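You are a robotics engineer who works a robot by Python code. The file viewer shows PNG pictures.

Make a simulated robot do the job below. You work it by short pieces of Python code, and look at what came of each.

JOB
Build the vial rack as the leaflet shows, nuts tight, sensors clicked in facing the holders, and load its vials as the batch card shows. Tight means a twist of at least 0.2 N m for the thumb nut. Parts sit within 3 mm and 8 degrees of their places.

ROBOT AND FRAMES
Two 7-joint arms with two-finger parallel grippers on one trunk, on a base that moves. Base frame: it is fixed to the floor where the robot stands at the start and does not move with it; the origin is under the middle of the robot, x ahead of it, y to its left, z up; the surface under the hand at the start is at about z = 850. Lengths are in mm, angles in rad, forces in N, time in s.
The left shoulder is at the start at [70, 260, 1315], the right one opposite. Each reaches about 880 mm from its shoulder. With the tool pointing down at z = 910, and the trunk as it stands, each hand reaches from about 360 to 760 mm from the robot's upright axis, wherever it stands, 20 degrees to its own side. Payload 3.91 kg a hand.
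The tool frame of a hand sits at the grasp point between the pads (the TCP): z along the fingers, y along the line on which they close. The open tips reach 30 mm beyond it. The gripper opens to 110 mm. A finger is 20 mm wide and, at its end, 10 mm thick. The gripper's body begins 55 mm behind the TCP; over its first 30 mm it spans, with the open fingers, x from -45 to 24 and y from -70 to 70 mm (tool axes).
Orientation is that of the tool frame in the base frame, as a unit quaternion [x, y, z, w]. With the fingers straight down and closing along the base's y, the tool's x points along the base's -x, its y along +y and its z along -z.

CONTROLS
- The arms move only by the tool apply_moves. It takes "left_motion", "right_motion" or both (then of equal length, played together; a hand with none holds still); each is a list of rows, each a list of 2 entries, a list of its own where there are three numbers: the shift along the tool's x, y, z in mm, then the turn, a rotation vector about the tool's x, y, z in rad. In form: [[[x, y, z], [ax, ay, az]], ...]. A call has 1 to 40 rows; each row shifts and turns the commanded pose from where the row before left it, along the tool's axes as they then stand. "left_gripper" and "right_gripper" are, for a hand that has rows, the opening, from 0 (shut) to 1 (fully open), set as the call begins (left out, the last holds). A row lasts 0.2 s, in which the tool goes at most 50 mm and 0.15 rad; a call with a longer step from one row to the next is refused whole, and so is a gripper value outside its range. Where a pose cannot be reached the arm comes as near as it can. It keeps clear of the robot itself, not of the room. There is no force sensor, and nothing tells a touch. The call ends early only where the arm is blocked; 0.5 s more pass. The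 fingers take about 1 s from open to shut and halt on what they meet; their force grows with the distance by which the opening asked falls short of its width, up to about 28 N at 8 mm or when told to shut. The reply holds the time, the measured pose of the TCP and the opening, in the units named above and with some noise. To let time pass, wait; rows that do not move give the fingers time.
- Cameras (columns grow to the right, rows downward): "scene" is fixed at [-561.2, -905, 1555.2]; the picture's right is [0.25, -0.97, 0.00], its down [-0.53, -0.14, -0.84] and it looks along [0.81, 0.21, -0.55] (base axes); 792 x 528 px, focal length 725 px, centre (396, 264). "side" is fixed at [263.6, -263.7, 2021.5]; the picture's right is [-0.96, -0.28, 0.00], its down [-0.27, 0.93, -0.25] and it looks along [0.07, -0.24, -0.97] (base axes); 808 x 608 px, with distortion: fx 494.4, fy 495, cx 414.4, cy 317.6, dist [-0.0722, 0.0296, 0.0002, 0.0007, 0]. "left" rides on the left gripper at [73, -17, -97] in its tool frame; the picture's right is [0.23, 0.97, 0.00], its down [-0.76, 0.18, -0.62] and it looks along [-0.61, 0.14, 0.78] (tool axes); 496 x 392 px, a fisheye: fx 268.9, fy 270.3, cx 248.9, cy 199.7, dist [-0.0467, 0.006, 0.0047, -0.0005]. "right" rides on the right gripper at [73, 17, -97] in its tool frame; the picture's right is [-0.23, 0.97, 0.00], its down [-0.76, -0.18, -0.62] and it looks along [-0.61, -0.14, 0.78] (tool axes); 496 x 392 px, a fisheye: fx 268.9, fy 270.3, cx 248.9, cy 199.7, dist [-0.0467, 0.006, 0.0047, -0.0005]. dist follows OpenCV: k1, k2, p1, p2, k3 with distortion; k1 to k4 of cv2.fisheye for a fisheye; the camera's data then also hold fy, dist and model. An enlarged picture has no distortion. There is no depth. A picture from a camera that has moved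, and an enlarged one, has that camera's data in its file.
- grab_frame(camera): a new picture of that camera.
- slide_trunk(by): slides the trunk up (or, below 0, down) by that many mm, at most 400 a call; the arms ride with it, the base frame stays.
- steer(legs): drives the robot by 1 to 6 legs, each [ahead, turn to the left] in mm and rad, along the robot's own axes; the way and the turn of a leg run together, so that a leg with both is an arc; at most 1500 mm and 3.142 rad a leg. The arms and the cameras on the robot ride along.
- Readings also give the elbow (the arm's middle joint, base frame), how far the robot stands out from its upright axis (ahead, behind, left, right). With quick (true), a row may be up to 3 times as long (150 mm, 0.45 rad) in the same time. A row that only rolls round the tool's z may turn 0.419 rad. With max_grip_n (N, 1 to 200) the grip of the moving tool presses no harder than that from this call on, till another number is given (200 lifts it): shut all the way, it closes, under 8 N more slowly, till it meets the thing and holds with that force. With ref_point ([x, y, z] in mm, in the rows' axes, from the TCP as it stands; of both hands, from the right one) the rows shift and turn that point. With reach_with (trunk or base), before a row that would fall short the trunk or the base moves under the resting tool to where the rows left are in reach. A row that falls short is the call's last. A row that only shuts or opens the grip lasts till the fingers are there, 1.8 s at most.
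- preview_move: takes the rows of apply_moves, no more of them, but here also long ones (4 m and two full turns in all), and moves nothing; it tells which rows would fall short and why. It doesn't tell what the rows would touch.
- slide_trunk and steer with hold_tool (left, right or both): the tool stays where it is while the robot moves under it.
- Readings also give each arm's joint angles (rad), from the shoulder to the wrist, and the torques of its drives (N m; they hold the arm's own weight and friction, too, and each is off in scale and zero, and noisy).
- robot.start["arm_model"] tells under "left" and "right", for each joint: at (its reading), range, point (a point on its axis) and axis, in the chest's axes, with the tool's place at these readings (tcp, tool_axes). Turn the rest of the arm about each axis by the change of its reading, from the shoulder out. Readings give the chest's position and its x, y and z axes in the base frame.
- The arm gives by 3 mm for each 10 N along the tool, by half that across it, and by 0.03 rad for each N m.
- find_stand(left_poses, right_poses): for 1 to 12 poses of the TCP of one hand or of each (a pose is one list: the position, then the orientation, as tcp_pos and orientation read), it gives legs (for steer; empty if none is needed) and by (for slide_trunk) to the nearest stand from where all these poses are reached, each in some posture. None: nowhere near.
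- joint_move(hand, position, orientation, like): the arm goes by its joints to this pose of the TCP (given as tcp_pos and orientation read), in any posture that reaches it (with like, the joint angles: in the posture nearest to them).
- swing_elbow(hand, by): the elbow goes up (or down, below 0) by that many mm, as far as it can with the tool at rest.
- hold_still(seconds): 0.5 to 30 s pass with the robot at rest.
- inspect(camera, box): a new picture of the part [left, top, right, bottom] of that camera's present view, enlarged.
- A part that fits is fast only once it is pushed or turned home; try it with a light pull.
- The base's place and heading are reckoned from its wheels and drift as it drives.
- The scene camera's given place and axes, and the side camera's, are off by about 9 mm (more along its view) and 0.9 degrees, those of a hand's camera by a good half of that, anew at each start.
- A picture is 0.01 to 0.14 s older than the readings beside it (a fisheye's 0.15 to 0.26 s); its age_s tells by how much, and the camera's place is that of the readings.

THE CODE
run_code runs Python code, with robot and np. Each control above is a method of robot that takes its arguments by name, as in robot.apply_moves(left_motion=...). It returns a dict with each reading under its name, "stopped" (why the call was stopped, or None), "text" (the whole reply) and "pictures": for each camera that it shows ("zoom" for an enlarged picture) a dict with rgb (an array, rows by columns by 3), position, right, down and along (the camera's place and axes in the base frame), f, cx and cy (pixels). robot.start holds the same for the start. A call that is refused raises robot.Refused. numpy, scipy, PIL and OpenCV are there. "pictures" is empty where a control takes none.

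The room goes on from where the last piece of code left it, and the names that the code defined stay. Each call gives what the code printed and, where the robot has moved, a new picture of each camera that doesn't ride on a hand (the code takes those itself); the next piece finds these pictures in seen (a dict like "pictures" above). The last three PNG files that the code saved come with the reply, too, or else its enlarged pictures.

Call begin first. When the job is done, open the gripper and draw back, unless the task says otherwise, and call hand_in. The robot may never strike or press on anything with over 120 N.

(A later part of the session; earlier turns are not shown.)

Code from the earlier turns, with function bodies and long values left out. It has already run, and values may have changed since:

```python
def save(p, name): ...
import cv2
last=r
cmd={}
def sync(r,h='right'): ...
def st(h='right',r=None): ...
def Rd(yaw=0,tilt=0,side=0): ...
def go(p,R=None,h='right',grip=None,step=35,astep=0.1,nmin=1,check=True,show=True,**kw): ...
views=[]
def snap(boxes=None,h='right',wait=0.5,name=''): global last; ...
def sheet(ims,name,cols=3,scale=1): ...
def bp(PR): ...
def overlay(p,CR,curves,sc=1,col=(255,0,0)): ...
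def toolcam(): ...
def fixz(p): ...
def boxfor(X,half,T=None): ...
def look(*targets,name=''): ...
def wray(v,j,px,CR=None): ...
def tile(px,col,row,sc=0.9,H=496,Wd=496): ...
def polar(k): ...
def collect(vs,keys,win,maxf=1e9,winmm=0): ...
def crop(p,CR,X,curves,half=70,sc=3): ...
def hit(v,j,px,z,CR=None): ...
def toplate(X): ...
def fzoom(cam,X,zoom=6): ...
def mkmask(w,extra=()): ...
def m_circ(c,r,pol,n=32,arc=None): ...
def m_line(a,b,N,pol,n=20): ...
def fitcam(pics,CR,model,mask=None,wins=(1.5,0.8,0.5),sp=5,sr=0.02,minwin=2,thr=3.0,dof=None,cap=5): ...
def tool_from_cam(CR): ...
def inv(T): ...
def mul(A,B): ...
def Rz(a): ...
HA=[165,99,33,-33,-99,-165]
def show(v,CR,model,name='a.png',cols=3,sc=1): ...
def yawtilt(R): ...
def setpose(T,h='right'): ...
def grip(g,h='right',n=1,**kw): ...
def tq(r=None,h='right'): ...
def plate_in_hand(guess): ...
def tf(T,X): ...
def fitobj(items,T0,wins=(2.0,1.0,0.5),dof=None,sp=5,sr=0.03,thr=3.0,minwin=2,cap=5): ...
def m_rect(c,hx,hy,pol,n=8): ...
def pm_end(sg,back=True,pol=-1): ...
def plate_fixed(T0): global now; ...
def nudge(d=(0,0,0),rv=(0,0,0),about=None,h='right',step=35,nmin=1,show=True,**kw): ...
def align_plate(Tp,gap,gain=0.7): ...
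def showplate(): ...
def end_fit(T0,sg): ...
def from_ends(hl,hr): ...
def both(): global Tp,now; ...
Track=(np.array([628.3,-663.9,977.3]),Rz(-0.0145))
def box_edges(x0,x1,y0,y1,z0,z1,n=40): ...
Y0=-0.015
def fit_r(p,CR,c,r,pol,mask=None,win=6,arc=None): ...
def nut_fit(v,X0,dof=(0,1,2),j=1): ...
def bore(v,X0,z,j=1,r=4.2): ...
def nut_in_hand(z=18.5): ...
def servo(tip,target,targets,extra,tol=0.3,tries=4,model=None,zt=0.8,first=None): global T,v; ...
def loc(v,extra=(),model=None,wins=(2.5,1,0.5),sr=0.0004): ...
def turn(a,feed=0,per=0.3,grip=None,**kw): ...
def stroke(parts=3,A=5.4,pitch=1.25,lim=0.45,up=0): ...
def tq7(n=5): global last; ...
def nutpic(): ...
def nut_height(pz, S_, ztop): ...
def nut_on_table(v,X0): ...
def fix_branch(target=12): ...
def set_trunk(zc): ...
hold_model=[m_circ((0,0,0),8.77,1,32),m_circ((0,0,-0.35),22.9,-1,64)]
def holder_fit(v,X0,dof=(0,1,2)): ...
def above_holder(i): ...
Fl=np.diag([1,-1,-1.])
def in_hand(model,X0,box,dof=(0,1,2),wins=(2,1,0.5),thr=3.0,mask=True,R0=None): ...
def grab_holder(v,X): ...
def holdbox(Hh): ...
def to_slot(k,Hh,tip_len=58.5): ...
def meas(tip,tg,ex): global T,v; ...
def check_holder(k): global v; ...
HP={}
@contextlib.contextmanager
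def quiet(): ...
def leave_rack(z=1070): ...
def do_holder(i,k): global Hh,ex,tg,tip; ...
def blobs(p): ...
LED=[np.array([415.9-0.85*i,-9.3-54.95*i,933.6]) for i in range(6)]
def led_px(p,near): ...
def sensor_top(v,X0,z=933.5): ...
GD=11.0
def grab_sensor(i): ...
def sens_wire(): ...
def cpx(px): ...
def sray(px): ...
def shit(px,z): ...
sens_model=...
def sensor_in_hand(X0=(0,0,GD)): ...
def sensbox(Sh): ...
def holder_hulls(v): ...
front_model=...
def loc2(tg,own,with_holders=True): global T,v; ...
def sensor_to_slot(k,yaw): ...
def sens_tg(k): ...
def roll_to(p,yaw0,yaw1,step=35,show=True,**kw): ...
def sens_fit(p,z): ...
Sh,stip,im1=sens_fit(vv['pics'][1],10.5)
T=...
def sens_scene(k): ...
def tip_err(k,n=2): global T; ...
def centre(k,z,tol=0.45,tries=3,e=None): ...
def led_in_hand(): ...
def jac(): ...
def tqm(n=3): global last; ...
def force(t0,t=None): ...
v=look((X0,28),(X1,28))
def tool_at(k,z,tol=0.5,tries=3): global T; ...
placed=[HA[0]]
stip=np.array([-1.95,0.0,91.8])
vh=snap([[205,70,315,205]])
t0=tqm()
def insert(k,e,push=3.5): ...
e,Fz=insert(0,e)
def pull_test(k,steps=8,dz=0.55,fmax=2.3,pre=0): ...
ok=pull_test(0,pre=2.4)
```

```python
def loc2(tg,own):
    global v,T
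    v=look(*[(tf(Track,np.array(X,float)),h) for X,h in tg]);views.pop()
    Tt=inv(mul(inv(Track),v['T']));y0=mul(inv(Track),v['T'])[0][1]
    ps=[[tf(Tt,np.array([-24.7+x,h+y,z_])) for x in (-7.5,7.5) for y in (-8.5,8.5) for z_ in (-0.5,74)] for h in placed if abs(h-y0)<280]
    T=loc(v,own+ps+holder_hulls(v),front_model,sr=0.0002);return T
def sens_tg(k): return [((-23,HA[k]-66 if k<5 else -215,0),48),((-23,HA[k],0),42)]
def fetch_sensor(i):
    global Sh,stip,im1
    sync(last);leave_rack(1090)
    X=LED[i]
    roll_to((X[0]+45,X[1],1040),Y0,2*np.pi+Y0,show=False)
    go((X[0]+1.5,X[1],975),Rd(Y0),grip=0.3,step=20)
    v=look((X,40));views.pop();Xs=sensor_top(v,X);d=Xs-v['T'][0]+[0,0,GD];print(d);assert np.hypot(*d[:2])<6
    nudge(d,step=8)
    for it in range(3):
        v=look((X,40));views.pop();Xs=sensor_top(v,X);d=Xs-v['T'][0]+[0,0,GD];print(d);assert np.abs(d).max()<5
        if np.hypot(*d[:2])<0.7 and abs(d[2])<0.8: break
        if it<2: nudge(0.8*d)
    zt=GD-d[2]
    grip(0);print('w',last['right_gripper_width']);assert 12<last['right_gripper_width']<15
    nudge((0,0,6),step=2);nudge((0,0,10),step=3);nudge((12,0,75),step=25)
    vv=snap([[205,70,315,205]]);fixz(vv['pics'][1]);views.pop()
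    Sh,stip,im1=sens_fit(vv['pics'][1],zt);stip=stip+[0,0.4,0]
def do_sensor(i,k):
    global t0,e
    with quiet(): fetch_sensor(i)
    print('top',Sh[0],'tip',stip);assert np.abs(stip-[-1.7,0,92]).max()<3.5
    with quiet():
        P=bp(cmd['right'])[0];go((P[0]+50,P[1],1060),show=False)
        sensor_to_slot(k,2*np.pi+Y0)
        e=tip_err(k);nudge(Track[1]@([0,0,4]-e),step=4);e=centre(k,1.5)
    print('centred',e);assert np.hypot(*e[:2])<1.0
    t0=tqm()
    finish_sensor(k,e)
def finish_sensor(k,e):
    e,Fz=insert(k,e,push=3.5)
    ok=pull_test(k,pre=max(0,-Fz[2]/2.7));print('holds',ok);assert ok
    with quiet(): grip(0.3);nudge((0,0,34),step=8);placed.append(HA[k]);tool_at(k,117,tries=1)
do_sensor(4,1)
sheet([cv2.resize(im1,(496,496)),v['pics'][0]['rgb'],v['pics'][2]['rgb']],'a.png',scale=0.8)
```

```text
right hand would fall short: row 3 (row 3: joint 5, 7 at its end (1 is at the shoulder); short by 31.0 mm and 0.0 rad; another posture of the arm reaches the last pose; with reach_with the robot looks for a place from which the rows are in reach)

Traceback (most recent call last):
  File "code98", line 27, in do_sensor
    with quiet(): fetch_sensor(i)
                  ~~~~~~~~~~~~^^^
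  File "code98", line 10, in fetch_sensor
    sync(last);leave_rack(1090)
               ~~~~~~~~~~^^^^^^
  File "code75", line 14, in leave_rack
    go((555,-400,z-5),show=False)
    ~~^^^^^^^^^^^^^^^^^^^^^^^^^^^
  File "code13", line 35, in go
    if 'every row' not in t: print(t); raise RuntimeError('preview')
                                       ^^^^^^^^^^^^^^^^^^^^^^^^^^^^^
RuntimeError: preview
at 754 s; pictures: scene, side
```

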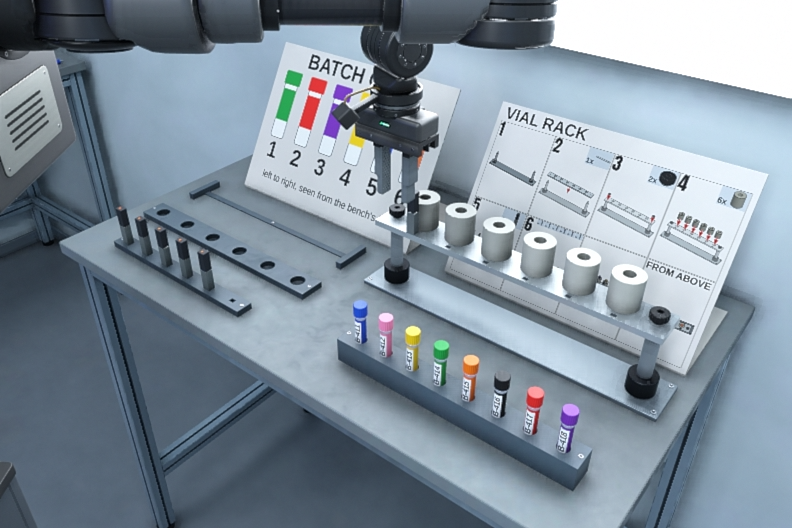

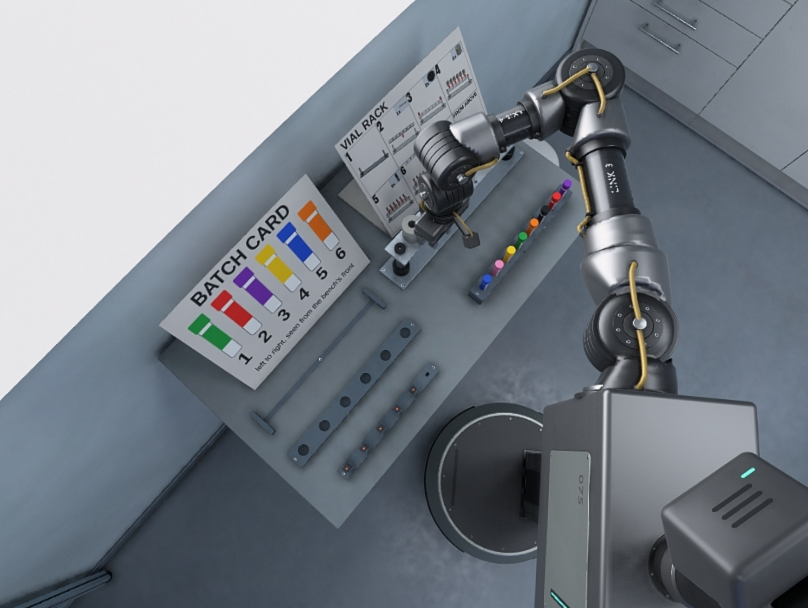

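```python
def leave_rack(z=1070):
    P=bp(cmd['right'])[0]
    if P[1]<-640: go((560,P[1],z),show=False);go((555,-600,z),show=False)
    else: go((555,P[1],z),show=False)
    fix_branch();set_trunk(1400)
    go((545,-400,z-15),Rd(1.2),astep=0.14,show=False)
_rt=roll_to
def fetch_sensor(i):
    global Sh,stip,im1
    sync(last);leave_rack(1090)
    X=LED[i]
    roll_to((X[0]+45,X[1],1040),1.2,2*np.pi+Y0,show=False)
    go((X[0]+1.5,X[1],975),Rd(Y0),grip=0.3,step=20)
    v=look((X,40));views.pop();Xs=sensor_top(v,X);d=Xs-v['T'][0]+[0,0,GD];print(d);assert np.hypot(*d[:2])<6
    nudge(d,step=8)
    for it in range(3):
        v=look((X,40));views.pop();Xs=sensor_top(v,X);d=Xs-v['T'][0]+[0,0,GD];print(d);assert np.abs(d).max()<5
        if np.hypot(*d[:2])<0.7 and abs(d[2])<0.8: break
        if it<2: nudge(0.8*d)
    zt=GD-d[2]
    grip(0);print('w',last['right_gripper_width']);assert 12<last['right_gripper_width']<15
    nudge((0,0,6),step=2);nudge((0,0,10),step=3);nudge((12,0,75),step=25)
    vv=snap([[205,70,315,205]]);fixz(vv['pics'][1]);views.pop()
    Sh,stip,im1=sens_fit(vv['pics'][1],zt);stip=stip+[0,0.4,0]
do_sensor(4,1)
sheet([cv2.resize(im1,(496,496)),v['pics'][0]['rgb'],v['pics'][2]['rgb']],'a.png',scale=0.8)
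```

```text
top [ 0.27 -0.41 10.45] tip [-0.59 -0.61 91.47]
centred [-0.32  0.01  1.55]
entered [ 0.03 -0.05 -3.56] [0.51 0.26 0.91]
   [ 0.03 -0.05 -3.7 ] [ 0.8  -0.14 -0.24]
   [-0.21 -0.06 -5.45] [-0.29  1.19  0.5 ]
   [-0.06 -0.07 -6.74] [ 0.28 -0.02  0.04]
pressed [-0.29 -0.46 -8.74] [-0.14  2.13 -9.88]
 pull 4.2 [ 0.03  0.02 -0.03] F [-0.1   0.7  -3.09]
 pull 4.8 [ 0.04  0.02 -0.02] F [-1.23  1.78 -1.08]
 pull 5.3 [ 0.03  0.02 -0.01] F [-1.27  1.8  -1.22]
 pull 5.9 [ 0.   -0.01 -0.02] F [-0.08  2.67 -1.24]
 pull 6.4 [ 0.   -0.01 -0.03] F [-0.04  2.4   0.68]
 pull 7.0 [ 0.06  0.03 -0.04] F [2.19 0.37 4.73]
holds True
at 825 s; pictures: scene, side, a.png
```

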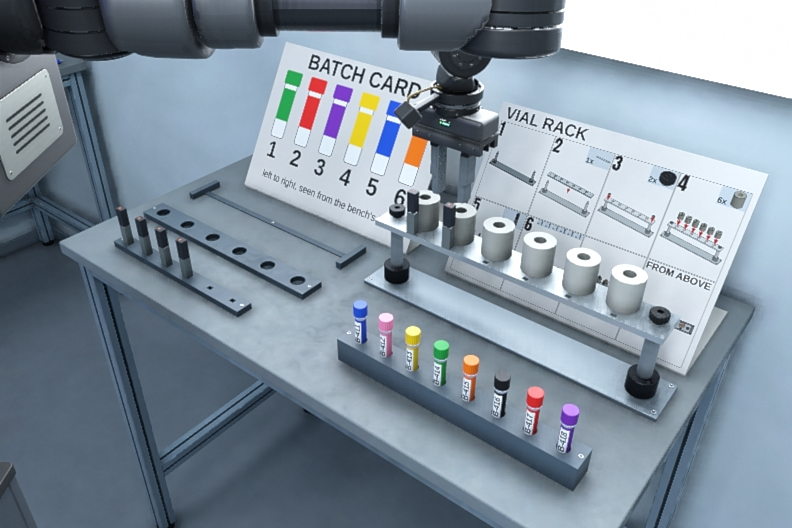

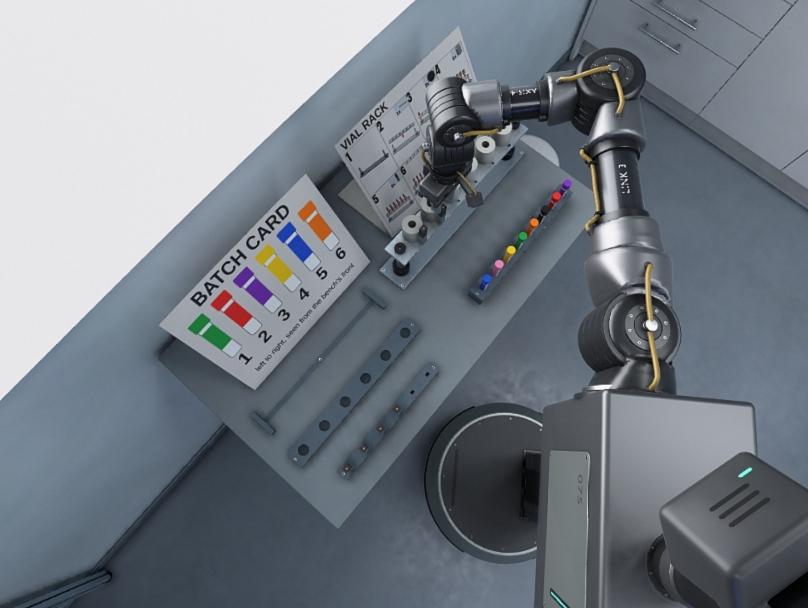

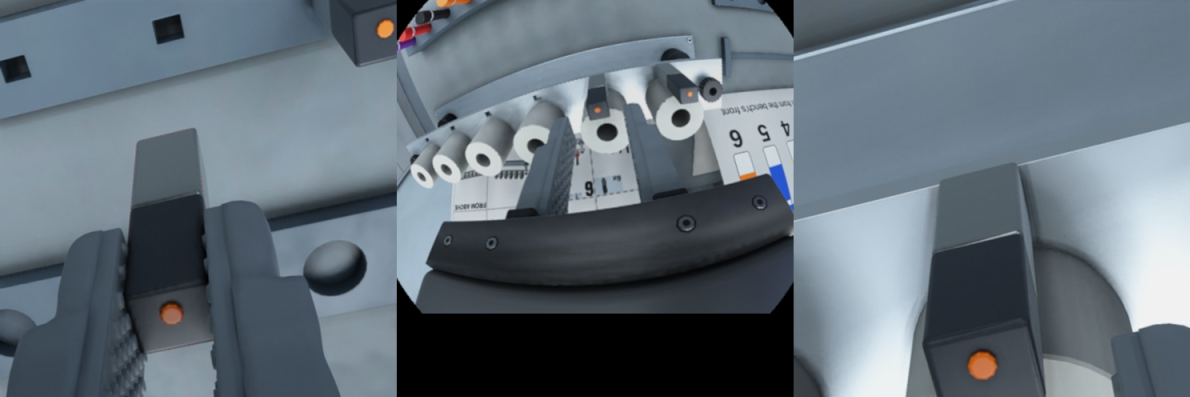

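```python
do_sensor(3,2)
sheet([cv2.resize(im1,(496,496)),v['pics'][2]['rgb']],'a.png',cols=2,scale=0.6)
```

```text
top [ 0.32 -0.54 10.2 ] tip [-1.94 -0.85 91.18]
centred [0.5  0.24 1.72]
entered [ 1.17 -0.32 -3.15] [-2.66 -0.52 -0.52]
   [ 1.17 -0.44 -4.51] [-3.52  0.1  -1.36]
   [ 1.12 -0.81 -6.14] [-4.39 -0.58 -1.74]
   [ 1.08 -0.76 -7.36] [-4.22  0.7  -1.8 ]
pressed [ 1.41 -0.65 -8.8 ] [ -5.1    3.34 -12.  ]
 pull 5.0 [-0.05 -0.04 -0.07] F [-3.33  1.23  2.91]
holds True
at 889 s; pictures: scene, side, a.png
```

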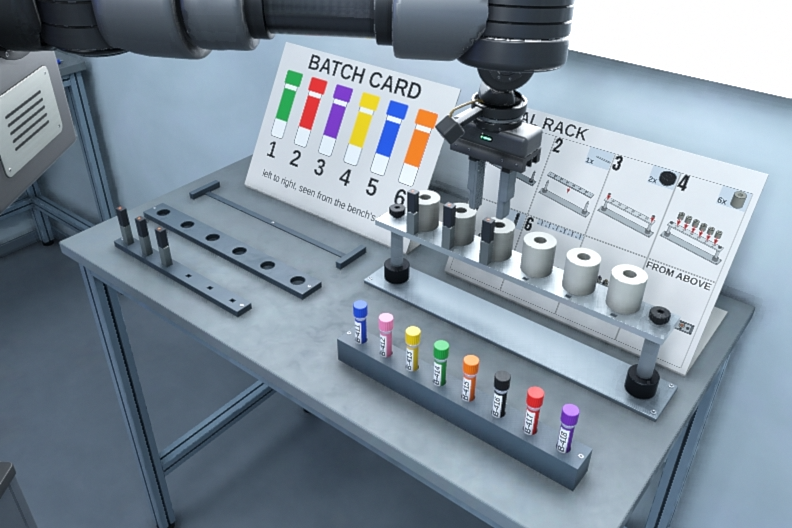

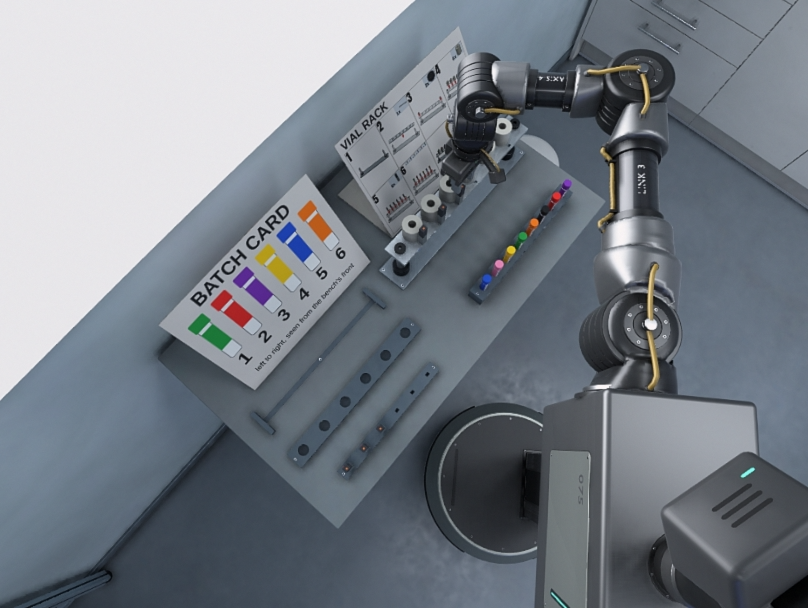

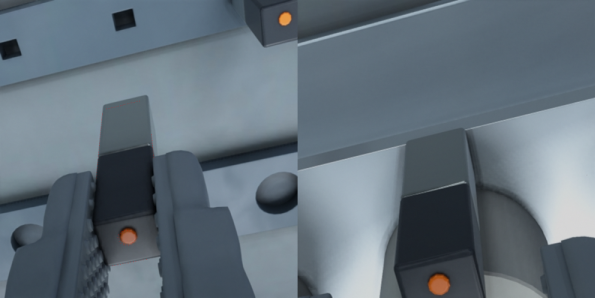

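```python
def sens_fit(p,z):
    tc=toolcam();CR=(Fl@tc[0],Fl@tc[1])
    T_,info=fitobj([(p,CR,sens_model,None)],(np.array([0,0.4,-z]),Rz(np.pi)),dof=[0,1,3,4],wins=(1.2,0.6),sr=0.01)
    T_,info=fitobj([(p,CR,sens_model[:1],None)],T_,dof=[4],wins=(1.2,0.6),sr=0.03)
    T_,info=fitobj([(p,CR,sens_model,None)],T_,dof=[0,1,3,4],wins=(0.4,0.3),sr=0.01)
    Sh=(Fl@T_[0],Fl@T_[1]);tip=tf(Sh,np.array([1.7,0,-81]));print('sensor top',Sh[0],'axis mrad',-1e3*Sh[1][:2,2],'tip',tip,info)
    return Sh,tip,overlay(p,CR,[tf(T_,m[0]) for m in sens_model],1.5)
def insert(k,e,push=3.2):
    nudge((-0.3*e[0],-0.3*e[1],-e[2]-3.5),step=1,show=False);e=tip_err(k,1);Fz=force(t0,tqm(2));print('entered',e,Fz);assert e[2]<-2.3
    for i in range(2):
        nudge((-0.12*Fz[0],-0.12*Fz[1],-1.7),step=0.85,show=False);Fz=force(t0,tqm(2))
    e=tip_err(k,1);print('  ',e,Fz)
    nudge((-0.12*Fz[0],-0.12*Fz[1],-(8.8+e[2])-push),step=0.75,show=False);e=tip_err(k,1);Fz=force(t0,tqm(2));print('pressed',e,Fz)
    return e,Fz
do_sensor(2,3)
sheet([im1[150:646,200:500],v['pics'][2]['rgb']],'a.png',cols=2)
```

```text
top [-0.92 -0.5  11.13] tip [-1.11 -0.3  92.14]
centred [0.67 0.98 0.43]
Traceback (most recent call last):
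  File "code101", line 15, in <module>
    do_sensor(2,3)
    ~~~~~~~~~^^^^^
  File "code98", line 33, in do_sensor
    print('centred',e);assert np.hypot(*e[:2])<1.0
                              ^^^^^^^^^^^^^^^^^^^^
AssertionError
at 930 s; pictures: scene, side, 1916_zoom.png, 1920_zoom.png, 1921_zoom.png
```

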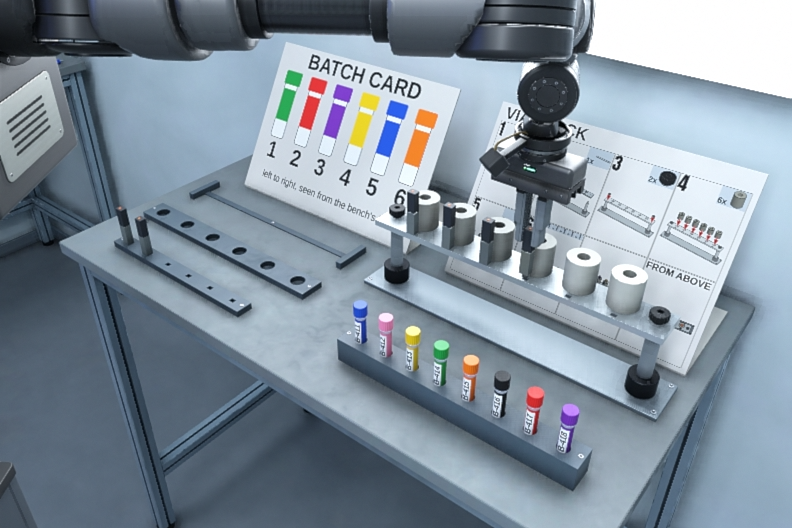

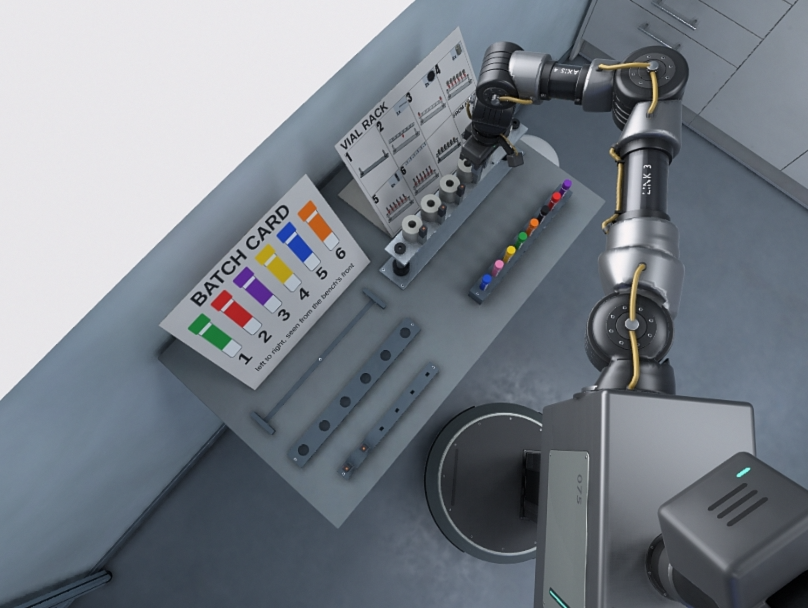

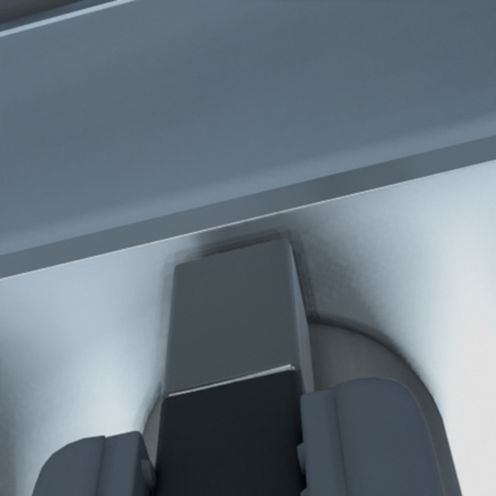

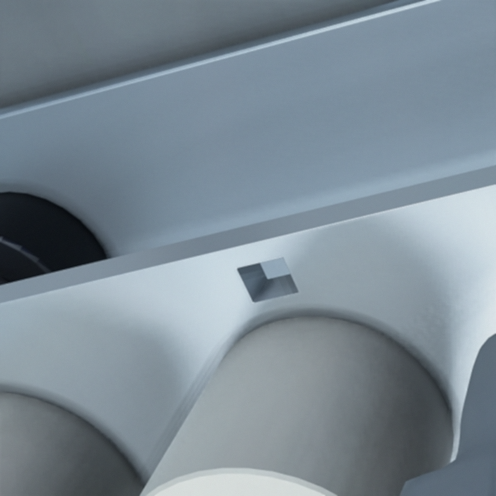

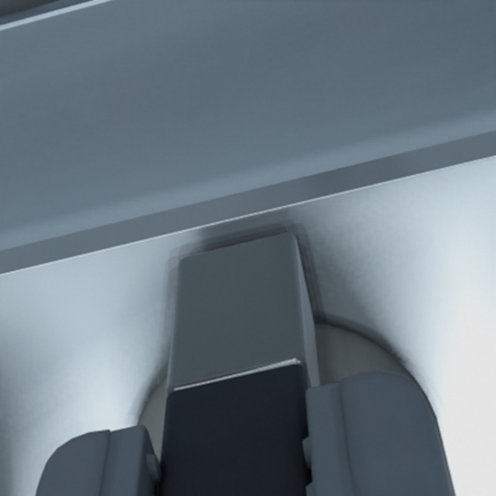

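```python
import inspect as _i
e=centre(3,1.5)
print(e)
```

```text
  centre [ 0.14 -0.21  1.12]
[ 0.14 -0.21  1.12]
at 932 s; pictures: scene, side, 1926_zoom.png, 1930_zoom.png, 1931_zoom.png
```

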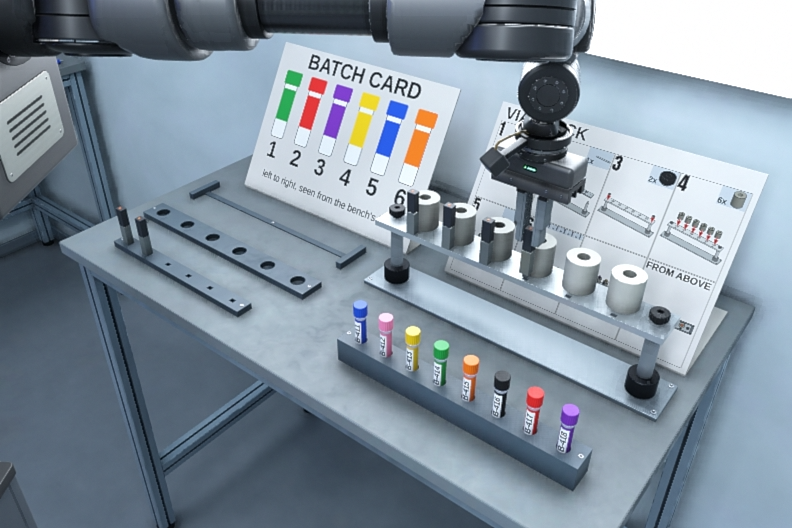

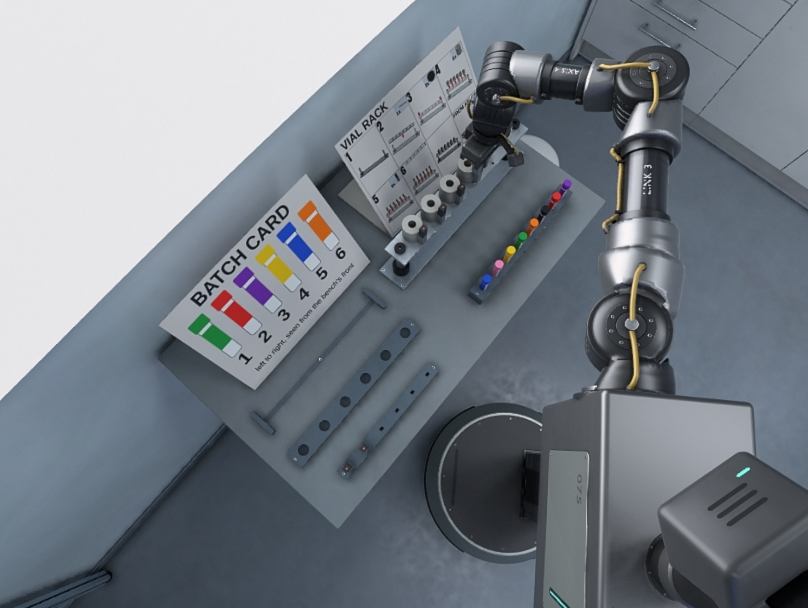

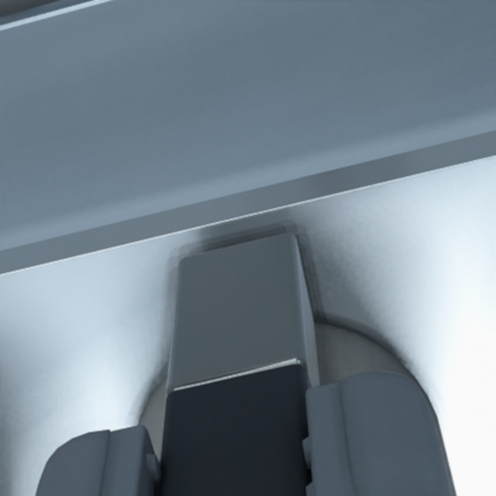

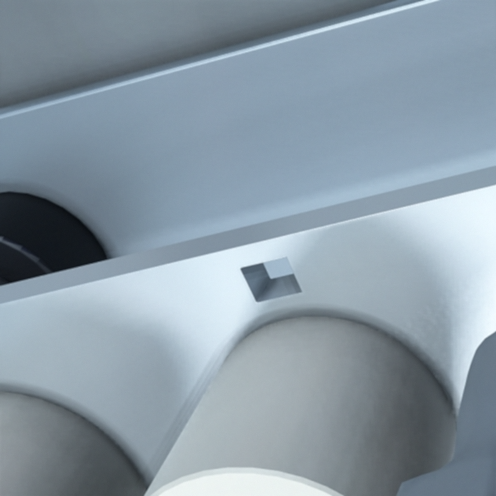

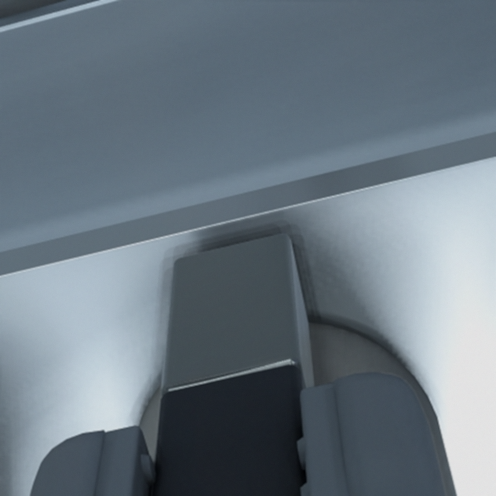

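```python
t0=tqm()
finish_sensor(3,e)
print(placed)
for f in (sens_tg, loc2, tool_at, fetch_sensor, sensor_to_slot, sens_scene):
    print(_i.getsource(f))
```

```text
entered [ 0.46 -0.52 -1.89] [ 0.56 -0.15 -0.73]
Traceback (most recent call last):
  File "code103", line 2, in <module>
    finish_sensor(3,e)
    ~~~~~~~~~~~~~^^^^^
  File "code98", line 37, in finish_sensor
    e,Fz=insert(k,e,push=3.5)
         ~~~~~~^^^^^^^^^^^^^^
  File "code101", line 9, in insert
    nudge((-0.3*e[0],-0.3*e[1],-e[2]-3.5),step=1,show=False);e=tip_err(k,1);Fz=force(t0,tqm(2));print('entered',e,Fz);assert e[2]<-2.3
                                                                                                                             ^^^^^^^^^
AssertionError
at 936 s; pictures: scene, side, 1939_zoom.png
```

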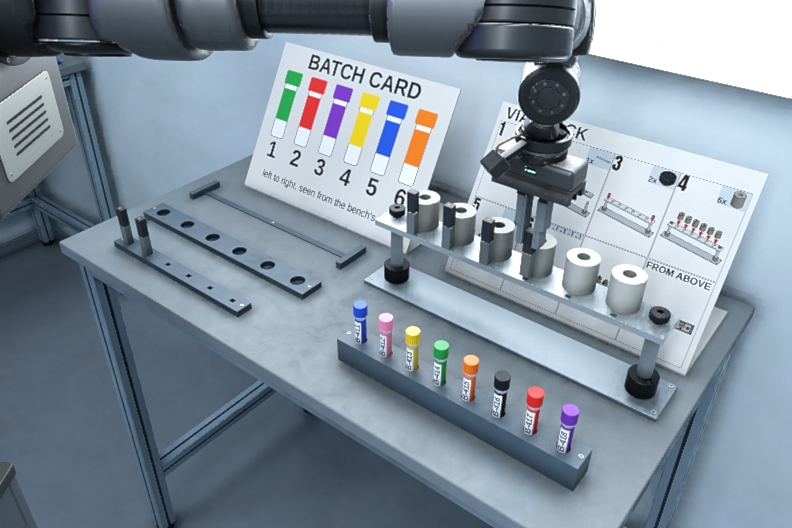

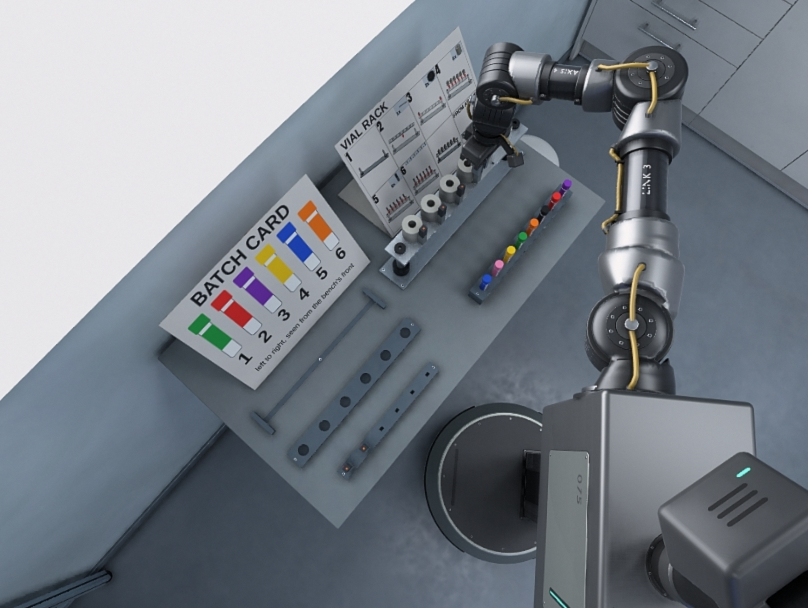

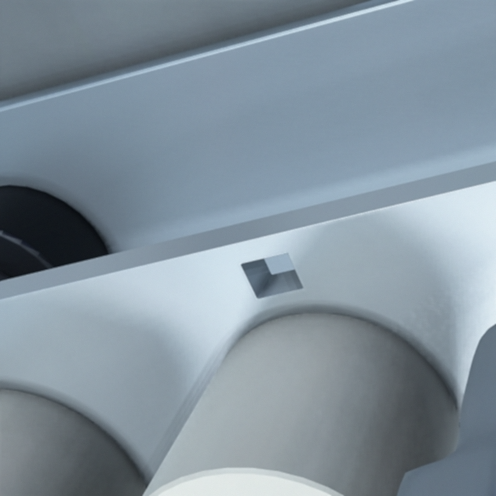

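```python
e=tip_err(3);print(e)
finish_sensor(3,e)
print(placed)
```

```text
[ 0.33 -0.44 -1.77]
entered [ 0.24 -0.47 -4.04] [ 0.51 -0.11 -0.46]
   [ 0.22 -0.55 -7.22] [-0.05  0.01  0.07]
pressed [-0.05 -0.24 -9.45] [-0.81  0.56 -7.93]
 pull 3.5 [-0.05  0.05  0.09] F [ 0.98 -0.3   2.32]
holds True
[165, 99, 33, -33]
at 955 s; pictures: scene, side, 1979_zoom.png, 1985_zoom.png, 1986_zoom.png
```

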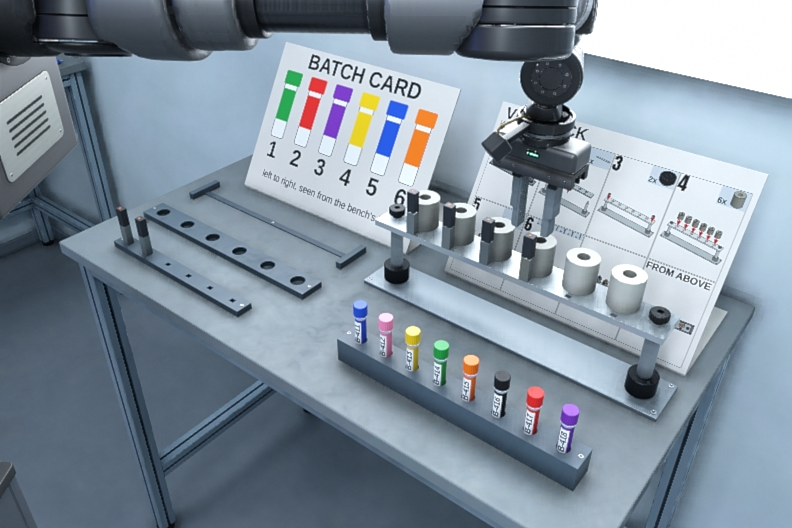

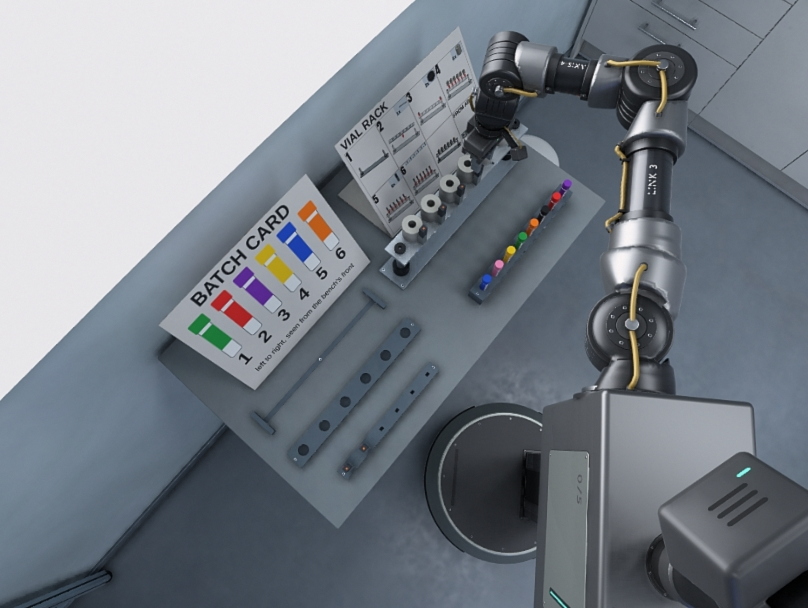

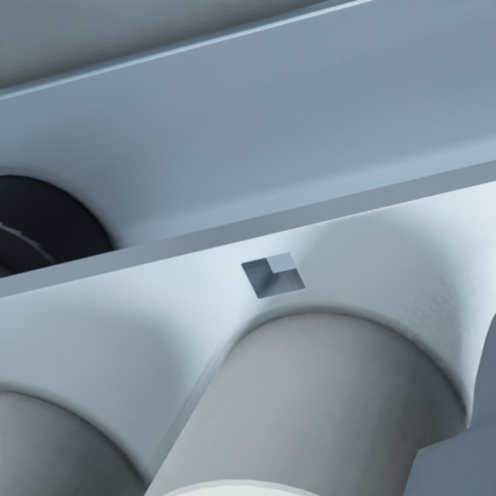

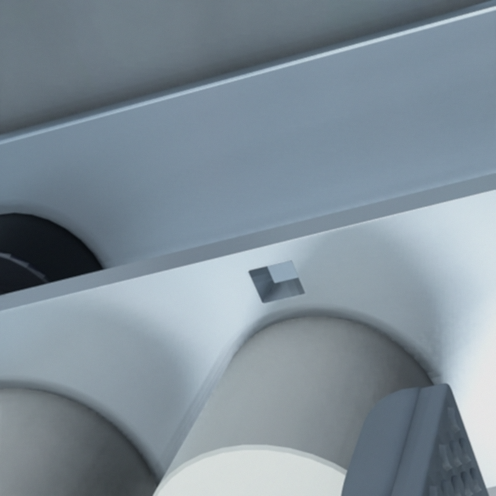

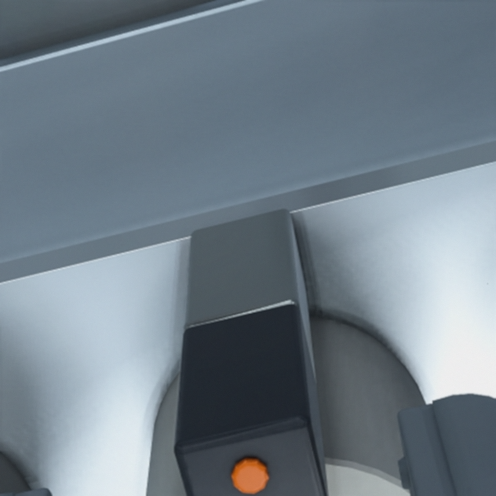

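```python
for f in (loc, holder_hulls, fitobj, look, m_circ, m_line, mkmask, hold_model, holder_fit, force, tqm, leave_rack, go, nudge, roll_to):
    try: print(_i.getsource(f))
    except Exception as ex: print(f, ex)
print(len(front_model),[ (np.round(m[0].mean(0),1), m[0].shape, m[1:] if len(m)<4 else None) for m in front_model][:40])
print(HP)
```

```text
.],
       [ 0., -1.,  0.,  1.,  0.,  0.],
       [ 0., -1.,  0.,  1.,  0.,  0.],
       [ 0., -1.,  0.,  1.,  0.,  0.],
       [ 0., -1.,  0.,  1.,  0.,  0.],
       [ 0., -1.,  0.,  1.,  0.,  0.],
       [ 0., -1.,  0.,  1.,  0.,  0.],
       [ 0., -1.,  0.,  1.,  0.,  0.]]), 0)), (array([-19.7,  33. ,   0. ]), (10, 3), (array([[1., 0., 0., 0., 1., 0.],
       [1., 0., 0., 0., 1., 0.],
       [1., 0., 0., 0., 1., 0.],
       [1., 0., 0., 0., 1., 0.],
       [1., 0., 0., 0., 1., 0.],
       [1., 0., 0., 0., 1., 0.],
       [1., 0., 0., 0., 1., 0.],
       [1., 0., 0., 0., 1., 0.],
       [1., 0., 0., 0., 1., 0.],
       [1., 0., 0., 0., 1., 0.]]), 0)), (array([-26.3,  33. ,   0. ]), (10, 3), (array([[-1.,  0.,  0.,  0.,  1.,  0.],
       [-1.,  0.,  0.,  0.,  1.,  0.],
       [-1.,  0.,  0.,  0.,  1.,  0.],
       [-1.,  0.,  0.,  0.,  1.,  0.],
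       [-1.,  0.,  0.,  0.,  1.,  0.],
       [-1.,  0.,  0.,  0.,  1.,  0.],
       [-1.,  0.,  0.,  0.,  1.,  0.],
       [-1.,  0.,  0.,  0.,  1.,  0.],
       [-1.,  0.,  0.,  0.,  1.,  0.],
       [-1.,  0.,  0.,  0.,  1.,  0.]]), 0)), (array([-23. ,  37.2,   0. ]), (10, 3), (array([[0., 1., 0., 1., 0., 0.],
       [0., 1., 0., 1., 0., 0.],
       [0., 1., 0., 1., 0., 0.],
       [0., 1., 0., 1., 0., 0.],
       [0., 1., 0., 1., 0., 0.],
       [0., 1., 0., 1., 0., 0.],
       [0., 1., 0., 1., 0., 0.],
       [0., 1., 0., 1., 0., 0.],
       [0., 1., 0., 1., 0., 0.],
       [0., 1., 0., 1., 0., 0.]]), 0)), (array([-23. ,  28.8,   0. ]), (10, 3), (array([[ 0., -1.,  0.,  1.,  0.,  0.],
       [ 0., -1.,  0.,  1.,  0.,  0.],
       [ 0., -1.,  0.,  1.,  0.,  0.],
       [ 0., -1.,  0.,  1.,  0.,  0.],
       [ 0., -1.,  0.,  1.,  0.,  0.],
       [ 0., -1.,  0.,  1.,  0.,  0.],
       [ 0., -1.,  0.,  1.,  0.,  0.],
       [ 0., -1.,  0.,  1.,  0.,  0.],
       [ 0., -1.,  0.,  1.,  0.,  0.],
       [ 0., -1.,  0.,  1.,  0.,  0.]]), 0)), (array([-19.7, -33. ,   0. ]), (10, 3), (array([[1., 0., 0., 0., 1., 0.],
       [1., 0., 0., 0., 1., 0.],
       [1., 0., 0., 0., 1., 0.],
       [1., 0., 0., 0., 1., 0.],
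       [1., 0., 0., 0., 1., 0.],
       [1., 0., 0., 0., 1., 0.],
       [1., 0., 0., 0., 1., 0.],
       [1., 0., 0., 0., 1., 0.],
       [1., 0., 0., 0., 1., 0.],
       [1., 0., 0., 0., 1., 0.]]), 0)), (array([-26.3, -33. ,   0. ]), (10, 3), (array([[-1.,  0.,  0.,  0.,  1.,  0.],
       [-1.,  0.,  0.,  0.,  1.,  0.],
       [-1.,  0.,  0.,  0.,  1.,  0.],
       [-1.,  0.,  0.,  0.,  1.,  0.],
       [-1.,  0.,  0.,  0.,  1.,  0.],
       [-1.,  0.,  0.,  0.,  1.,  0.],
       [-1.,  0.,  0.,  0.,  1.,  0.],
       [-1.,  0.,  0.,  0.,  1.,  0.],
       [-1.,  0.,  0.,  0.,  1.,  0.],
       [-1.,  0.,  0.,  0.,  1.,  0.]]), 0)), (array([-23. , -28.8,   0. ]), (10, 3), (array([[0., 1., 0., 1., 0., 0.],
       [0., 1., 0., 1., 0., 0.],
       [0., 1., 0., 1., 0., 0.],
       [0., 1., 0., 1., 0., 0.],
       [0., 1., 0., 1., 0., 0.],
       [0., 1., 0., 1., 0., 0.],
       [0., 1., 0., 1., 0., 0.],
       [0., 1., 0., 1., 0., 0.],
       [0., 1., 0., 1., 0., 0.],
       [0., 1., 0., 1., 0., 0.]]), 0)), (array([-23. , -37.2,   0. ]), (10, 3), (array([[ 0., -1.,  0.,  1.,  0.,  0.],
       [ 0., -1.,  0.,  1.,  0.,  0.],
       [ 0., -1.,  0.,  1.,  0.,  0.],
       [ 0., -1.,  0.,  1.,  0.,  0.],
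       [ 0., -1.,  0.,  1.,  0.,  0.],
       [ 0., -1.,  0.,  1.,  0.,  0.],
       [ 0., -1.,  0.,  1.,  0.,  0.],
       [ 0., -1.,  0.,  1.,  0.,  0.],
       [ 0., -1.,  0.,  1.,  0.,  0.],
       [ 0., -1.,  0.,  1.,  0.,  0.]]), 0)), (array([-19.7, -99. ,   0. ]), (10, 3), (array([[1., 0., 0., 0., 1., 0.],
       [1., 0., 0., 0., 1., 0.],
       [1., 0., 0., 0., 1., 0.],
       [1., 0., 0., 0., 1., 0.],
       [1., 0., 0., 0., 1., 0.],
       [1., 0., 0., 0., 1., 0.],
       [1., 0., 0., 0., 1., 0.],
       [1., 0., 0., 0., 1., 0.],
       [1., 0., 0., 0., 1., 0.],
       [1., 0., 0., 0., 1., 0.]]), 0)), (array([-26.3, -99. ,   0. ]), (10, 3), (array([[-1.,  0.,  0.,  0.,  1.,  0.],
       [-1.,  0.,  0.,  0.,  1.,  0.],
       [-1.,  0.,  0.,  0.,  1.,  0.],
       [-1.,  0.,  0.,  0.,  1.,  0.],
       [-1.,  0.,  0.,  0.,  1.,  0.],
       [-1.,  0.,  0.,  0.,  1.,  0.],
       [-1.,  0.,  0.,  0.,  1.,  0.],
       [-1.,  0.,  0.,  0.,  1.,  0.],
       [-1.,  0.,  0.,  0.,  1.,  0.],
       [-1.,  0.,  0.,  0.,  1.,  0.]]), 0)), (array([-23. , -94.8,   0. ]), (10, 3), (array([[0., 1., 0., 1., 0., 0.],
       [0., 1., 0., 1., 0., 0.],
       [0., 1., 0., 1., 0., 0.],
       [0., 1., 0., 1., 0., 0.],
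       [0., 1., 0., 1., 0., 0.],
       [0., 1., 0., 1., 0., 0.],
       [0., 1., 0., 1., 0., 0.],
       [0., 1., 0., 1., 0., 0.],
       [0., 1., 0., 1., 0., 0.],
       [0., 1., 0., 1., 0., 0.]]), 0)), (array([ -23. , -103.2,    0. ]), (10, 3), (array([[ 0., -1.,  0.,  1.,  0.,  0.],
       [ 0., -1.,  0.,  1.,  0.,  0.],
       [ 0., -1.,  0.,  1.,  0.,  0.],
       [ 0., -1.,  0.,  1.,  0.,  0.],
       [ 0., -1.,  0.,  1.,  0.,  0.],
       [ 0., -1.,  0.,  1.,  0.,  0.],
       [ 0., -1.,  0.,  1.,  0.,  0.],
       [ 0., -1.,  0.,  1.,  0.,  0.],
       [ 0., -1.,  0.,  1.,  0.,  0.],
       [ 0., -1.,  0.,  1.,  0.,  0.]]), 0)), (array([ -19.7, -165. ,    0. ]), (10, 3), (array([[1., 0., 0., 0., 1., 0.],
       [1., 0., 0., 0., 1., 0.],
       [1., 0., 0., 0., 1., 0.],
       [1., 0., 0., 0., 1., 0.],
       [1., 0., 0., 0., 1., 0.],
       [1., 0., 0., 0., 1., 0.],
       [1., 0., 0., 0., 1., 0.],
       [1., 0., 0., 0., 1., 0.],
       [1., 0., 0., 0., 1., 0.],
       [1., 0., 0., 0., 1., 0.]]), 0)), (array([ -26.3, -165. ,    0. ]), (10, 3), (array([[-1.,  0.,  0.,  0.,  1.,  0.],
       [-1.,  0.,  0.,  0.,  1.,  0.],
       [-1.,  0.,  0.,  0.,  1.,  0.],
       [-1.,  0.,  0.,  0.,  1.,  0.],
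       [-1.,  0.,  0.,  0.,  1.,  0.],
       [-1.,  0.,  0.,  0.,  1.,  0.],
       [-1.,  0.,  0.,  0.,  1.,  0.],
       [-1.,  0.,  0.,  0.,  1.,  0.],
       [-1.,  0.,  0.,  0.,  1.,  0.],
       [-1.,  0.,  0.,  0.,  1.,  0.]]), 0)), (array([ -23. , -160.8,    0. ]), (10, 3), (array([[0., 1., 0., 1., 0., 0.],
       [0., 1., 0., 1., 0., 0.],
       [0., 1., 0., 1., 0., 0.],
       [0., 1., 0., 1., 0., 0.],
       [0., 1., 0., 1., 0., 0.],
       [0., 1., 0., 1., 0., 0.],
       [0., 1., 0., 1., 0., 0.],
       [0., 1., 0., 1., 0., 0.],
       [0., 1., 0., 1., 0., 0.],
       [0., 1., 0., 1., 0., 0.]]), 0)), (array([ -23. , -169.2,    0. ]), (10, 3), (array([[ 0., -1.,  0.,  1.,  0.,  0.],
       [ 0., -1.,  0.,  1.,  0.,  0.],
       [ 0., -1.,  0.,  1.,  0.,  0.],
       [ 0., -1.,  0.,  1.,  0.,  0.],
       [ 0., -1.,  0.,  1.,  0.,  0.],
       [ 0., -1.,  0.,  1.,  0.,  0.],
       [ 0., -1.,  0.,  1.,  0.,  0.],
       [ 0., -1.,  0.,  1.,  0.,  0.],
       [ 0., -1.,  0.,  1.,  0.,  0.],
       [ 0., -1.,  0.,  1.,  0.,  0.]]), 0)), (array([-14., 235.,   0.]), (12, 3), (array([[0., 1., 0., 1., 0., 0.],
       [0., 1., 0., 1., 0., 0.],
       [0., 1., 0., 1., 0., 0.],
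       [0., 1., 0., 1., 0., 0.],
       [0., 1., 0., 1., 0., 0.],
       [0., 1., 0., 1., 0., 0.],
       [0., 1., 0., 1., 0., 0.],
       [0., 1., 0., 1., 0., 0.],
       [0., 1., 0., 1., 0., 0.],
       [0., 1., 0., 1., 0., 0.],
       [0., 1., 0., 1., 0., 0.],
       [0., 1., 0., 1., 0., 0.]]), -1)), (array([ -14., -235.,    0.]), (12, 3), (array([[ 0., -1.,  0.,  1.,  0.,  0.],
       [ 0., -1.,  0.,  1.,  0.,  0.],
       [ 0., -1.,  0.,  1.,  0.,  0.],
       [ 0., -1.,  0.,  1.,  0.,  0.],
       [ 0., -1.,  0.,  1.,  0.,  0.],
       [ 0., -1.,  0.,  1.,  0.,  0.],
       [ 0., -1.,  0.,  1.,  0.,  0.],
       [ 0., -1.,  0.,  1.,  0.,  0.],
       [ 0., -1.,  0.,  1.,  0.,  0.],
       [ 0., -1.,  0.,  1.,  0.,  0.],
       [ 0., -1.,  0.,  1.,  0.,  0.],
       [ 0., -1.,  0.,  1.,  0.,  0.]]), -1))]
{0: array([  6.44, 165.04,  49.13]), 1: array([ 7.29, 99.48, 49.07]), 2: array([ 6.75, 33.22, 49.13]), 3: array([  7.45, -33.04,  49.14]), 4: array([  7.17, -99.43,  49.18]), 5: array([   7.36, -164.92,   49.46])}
at 955 s; pictures: none, as the robot has not moved
```

```python
def sens_tg(k):
    free=[h for h in HA if h<HA[k]-1 and h not in placed]
    y=free[0] if free else -215
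    return [((-23,y,0),48),((-23,HA[k],0),42)]
st()
P=bp(cmd['right'])[0]
go((P[0],P[1],1100),show=False)
Pk=tf(Track,np.array([-24.7,HA[2],0.]))
go((P[0]+1,P[1]+66,1100),step=20)
nudge((0,0,-5));
tool_at(2,117,tries=3)
print(last['right_gripper_width'])
save(sheet([overlay(p,v['CRr'],[m[0] for m in front_model],1) for p in v['pics']]),'a.png') if False else None
```

```text
right meas [ 600.49 -698.26 1092.8 ] err [-1.72 -1.5  -1.98] rot mrad [-2.75 -6.66 -0.77] w 33.1 q [1.272, 1.772, -1.513, 1.616, -1.328, 0.045, 2.025] zc 1397.1
right meas [ 602.9  -629.37 1097.5 ] err [-0.3   1.39 -2.5 ] rot mrad [-1.18 -4.31 -0.77] w 33.1 q [1.161, 1.696, -1.386, 1.775, -1.34, 0.0, 2.257] zc 1405.8
right meas [ 604.49 -630.54 1092.4 ] err [ 1.29  0.23 -2.6 ] rot mrad [-1.57 -2.35 -0.77] w 33.1 q [1.152, 1.693, -1.396, 1.768, -1.323, -0.002, 2.253] zc 1405.8
  tool [ 0.74  0.64 -1.21]
  tool [-0.59  0.49 -0.29]
  tool [ 0.28 -0.54  0.56]
33.1
at 961 s; pictures: scene, side, 2001_zoom.png, 2005_zoom.png, 2006_zoom.png
```

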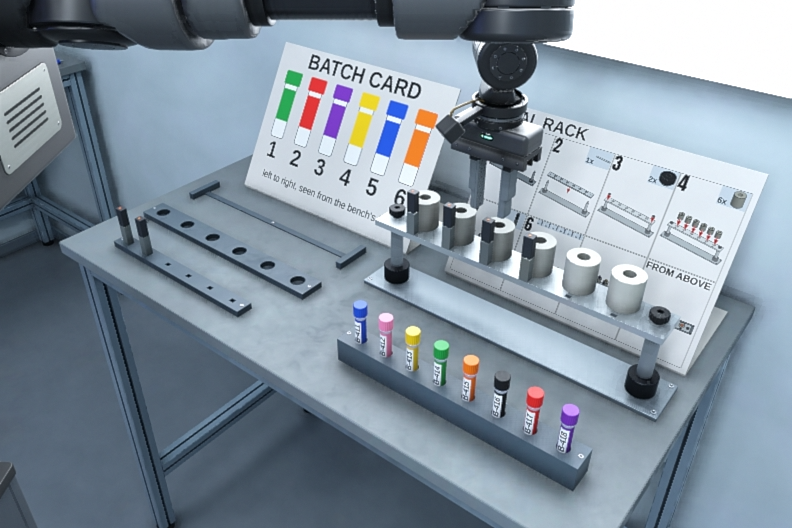

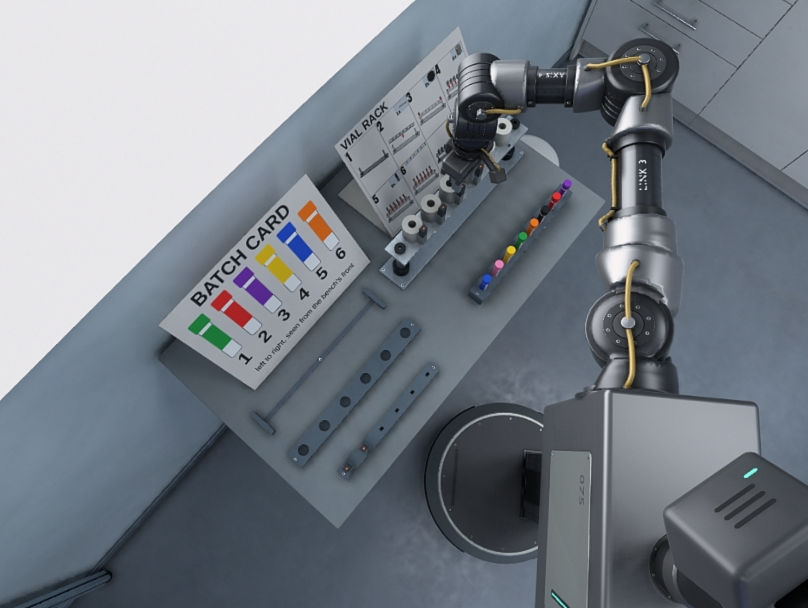

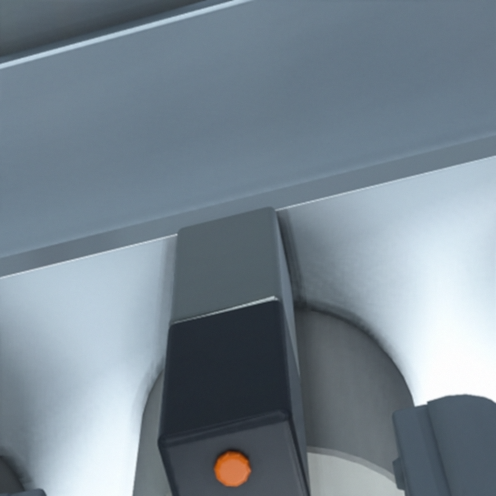

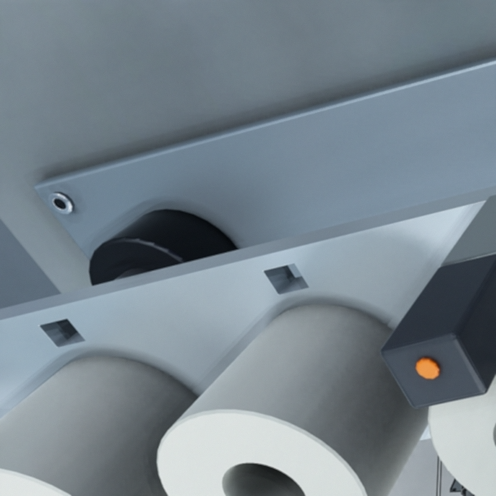

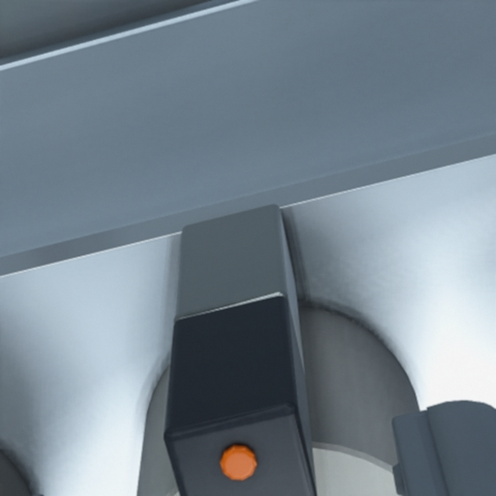

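```python
nudge((0,0,-34),step=8,show=False)
tool_at(2,83)
t0=tqm()
grip(0);print(last['right_gripper_width'],force(t0,tqm(3)))
stip=np.array([-1.95,0,91.8])
print(tip_err(2))
ok=pull_test(2);print(ok)
```

```text
tool [-0.66 -1.25  0.39]
  tool [-0.14  0.1   0.07]
14.0 [-0.2   0.09 -0.12]
[ 0.63  0.04 -8.86]
 pull 0.6 [-0.   -0.02 -0.01] F [-0.14  0.3  -0.47]
 pull 1.1 [-0.04 -0.03  0.01] F [ 0.88 -0.31  1.93]
 pull 1.7 [ 0.21 -0.1   1.69] F [ 0.17 -0.08 -0.17]
False
at 977 s; pictures: scene, side, 2039_zoom.png, 2047_zoom.png, 2055_zoom.png
```

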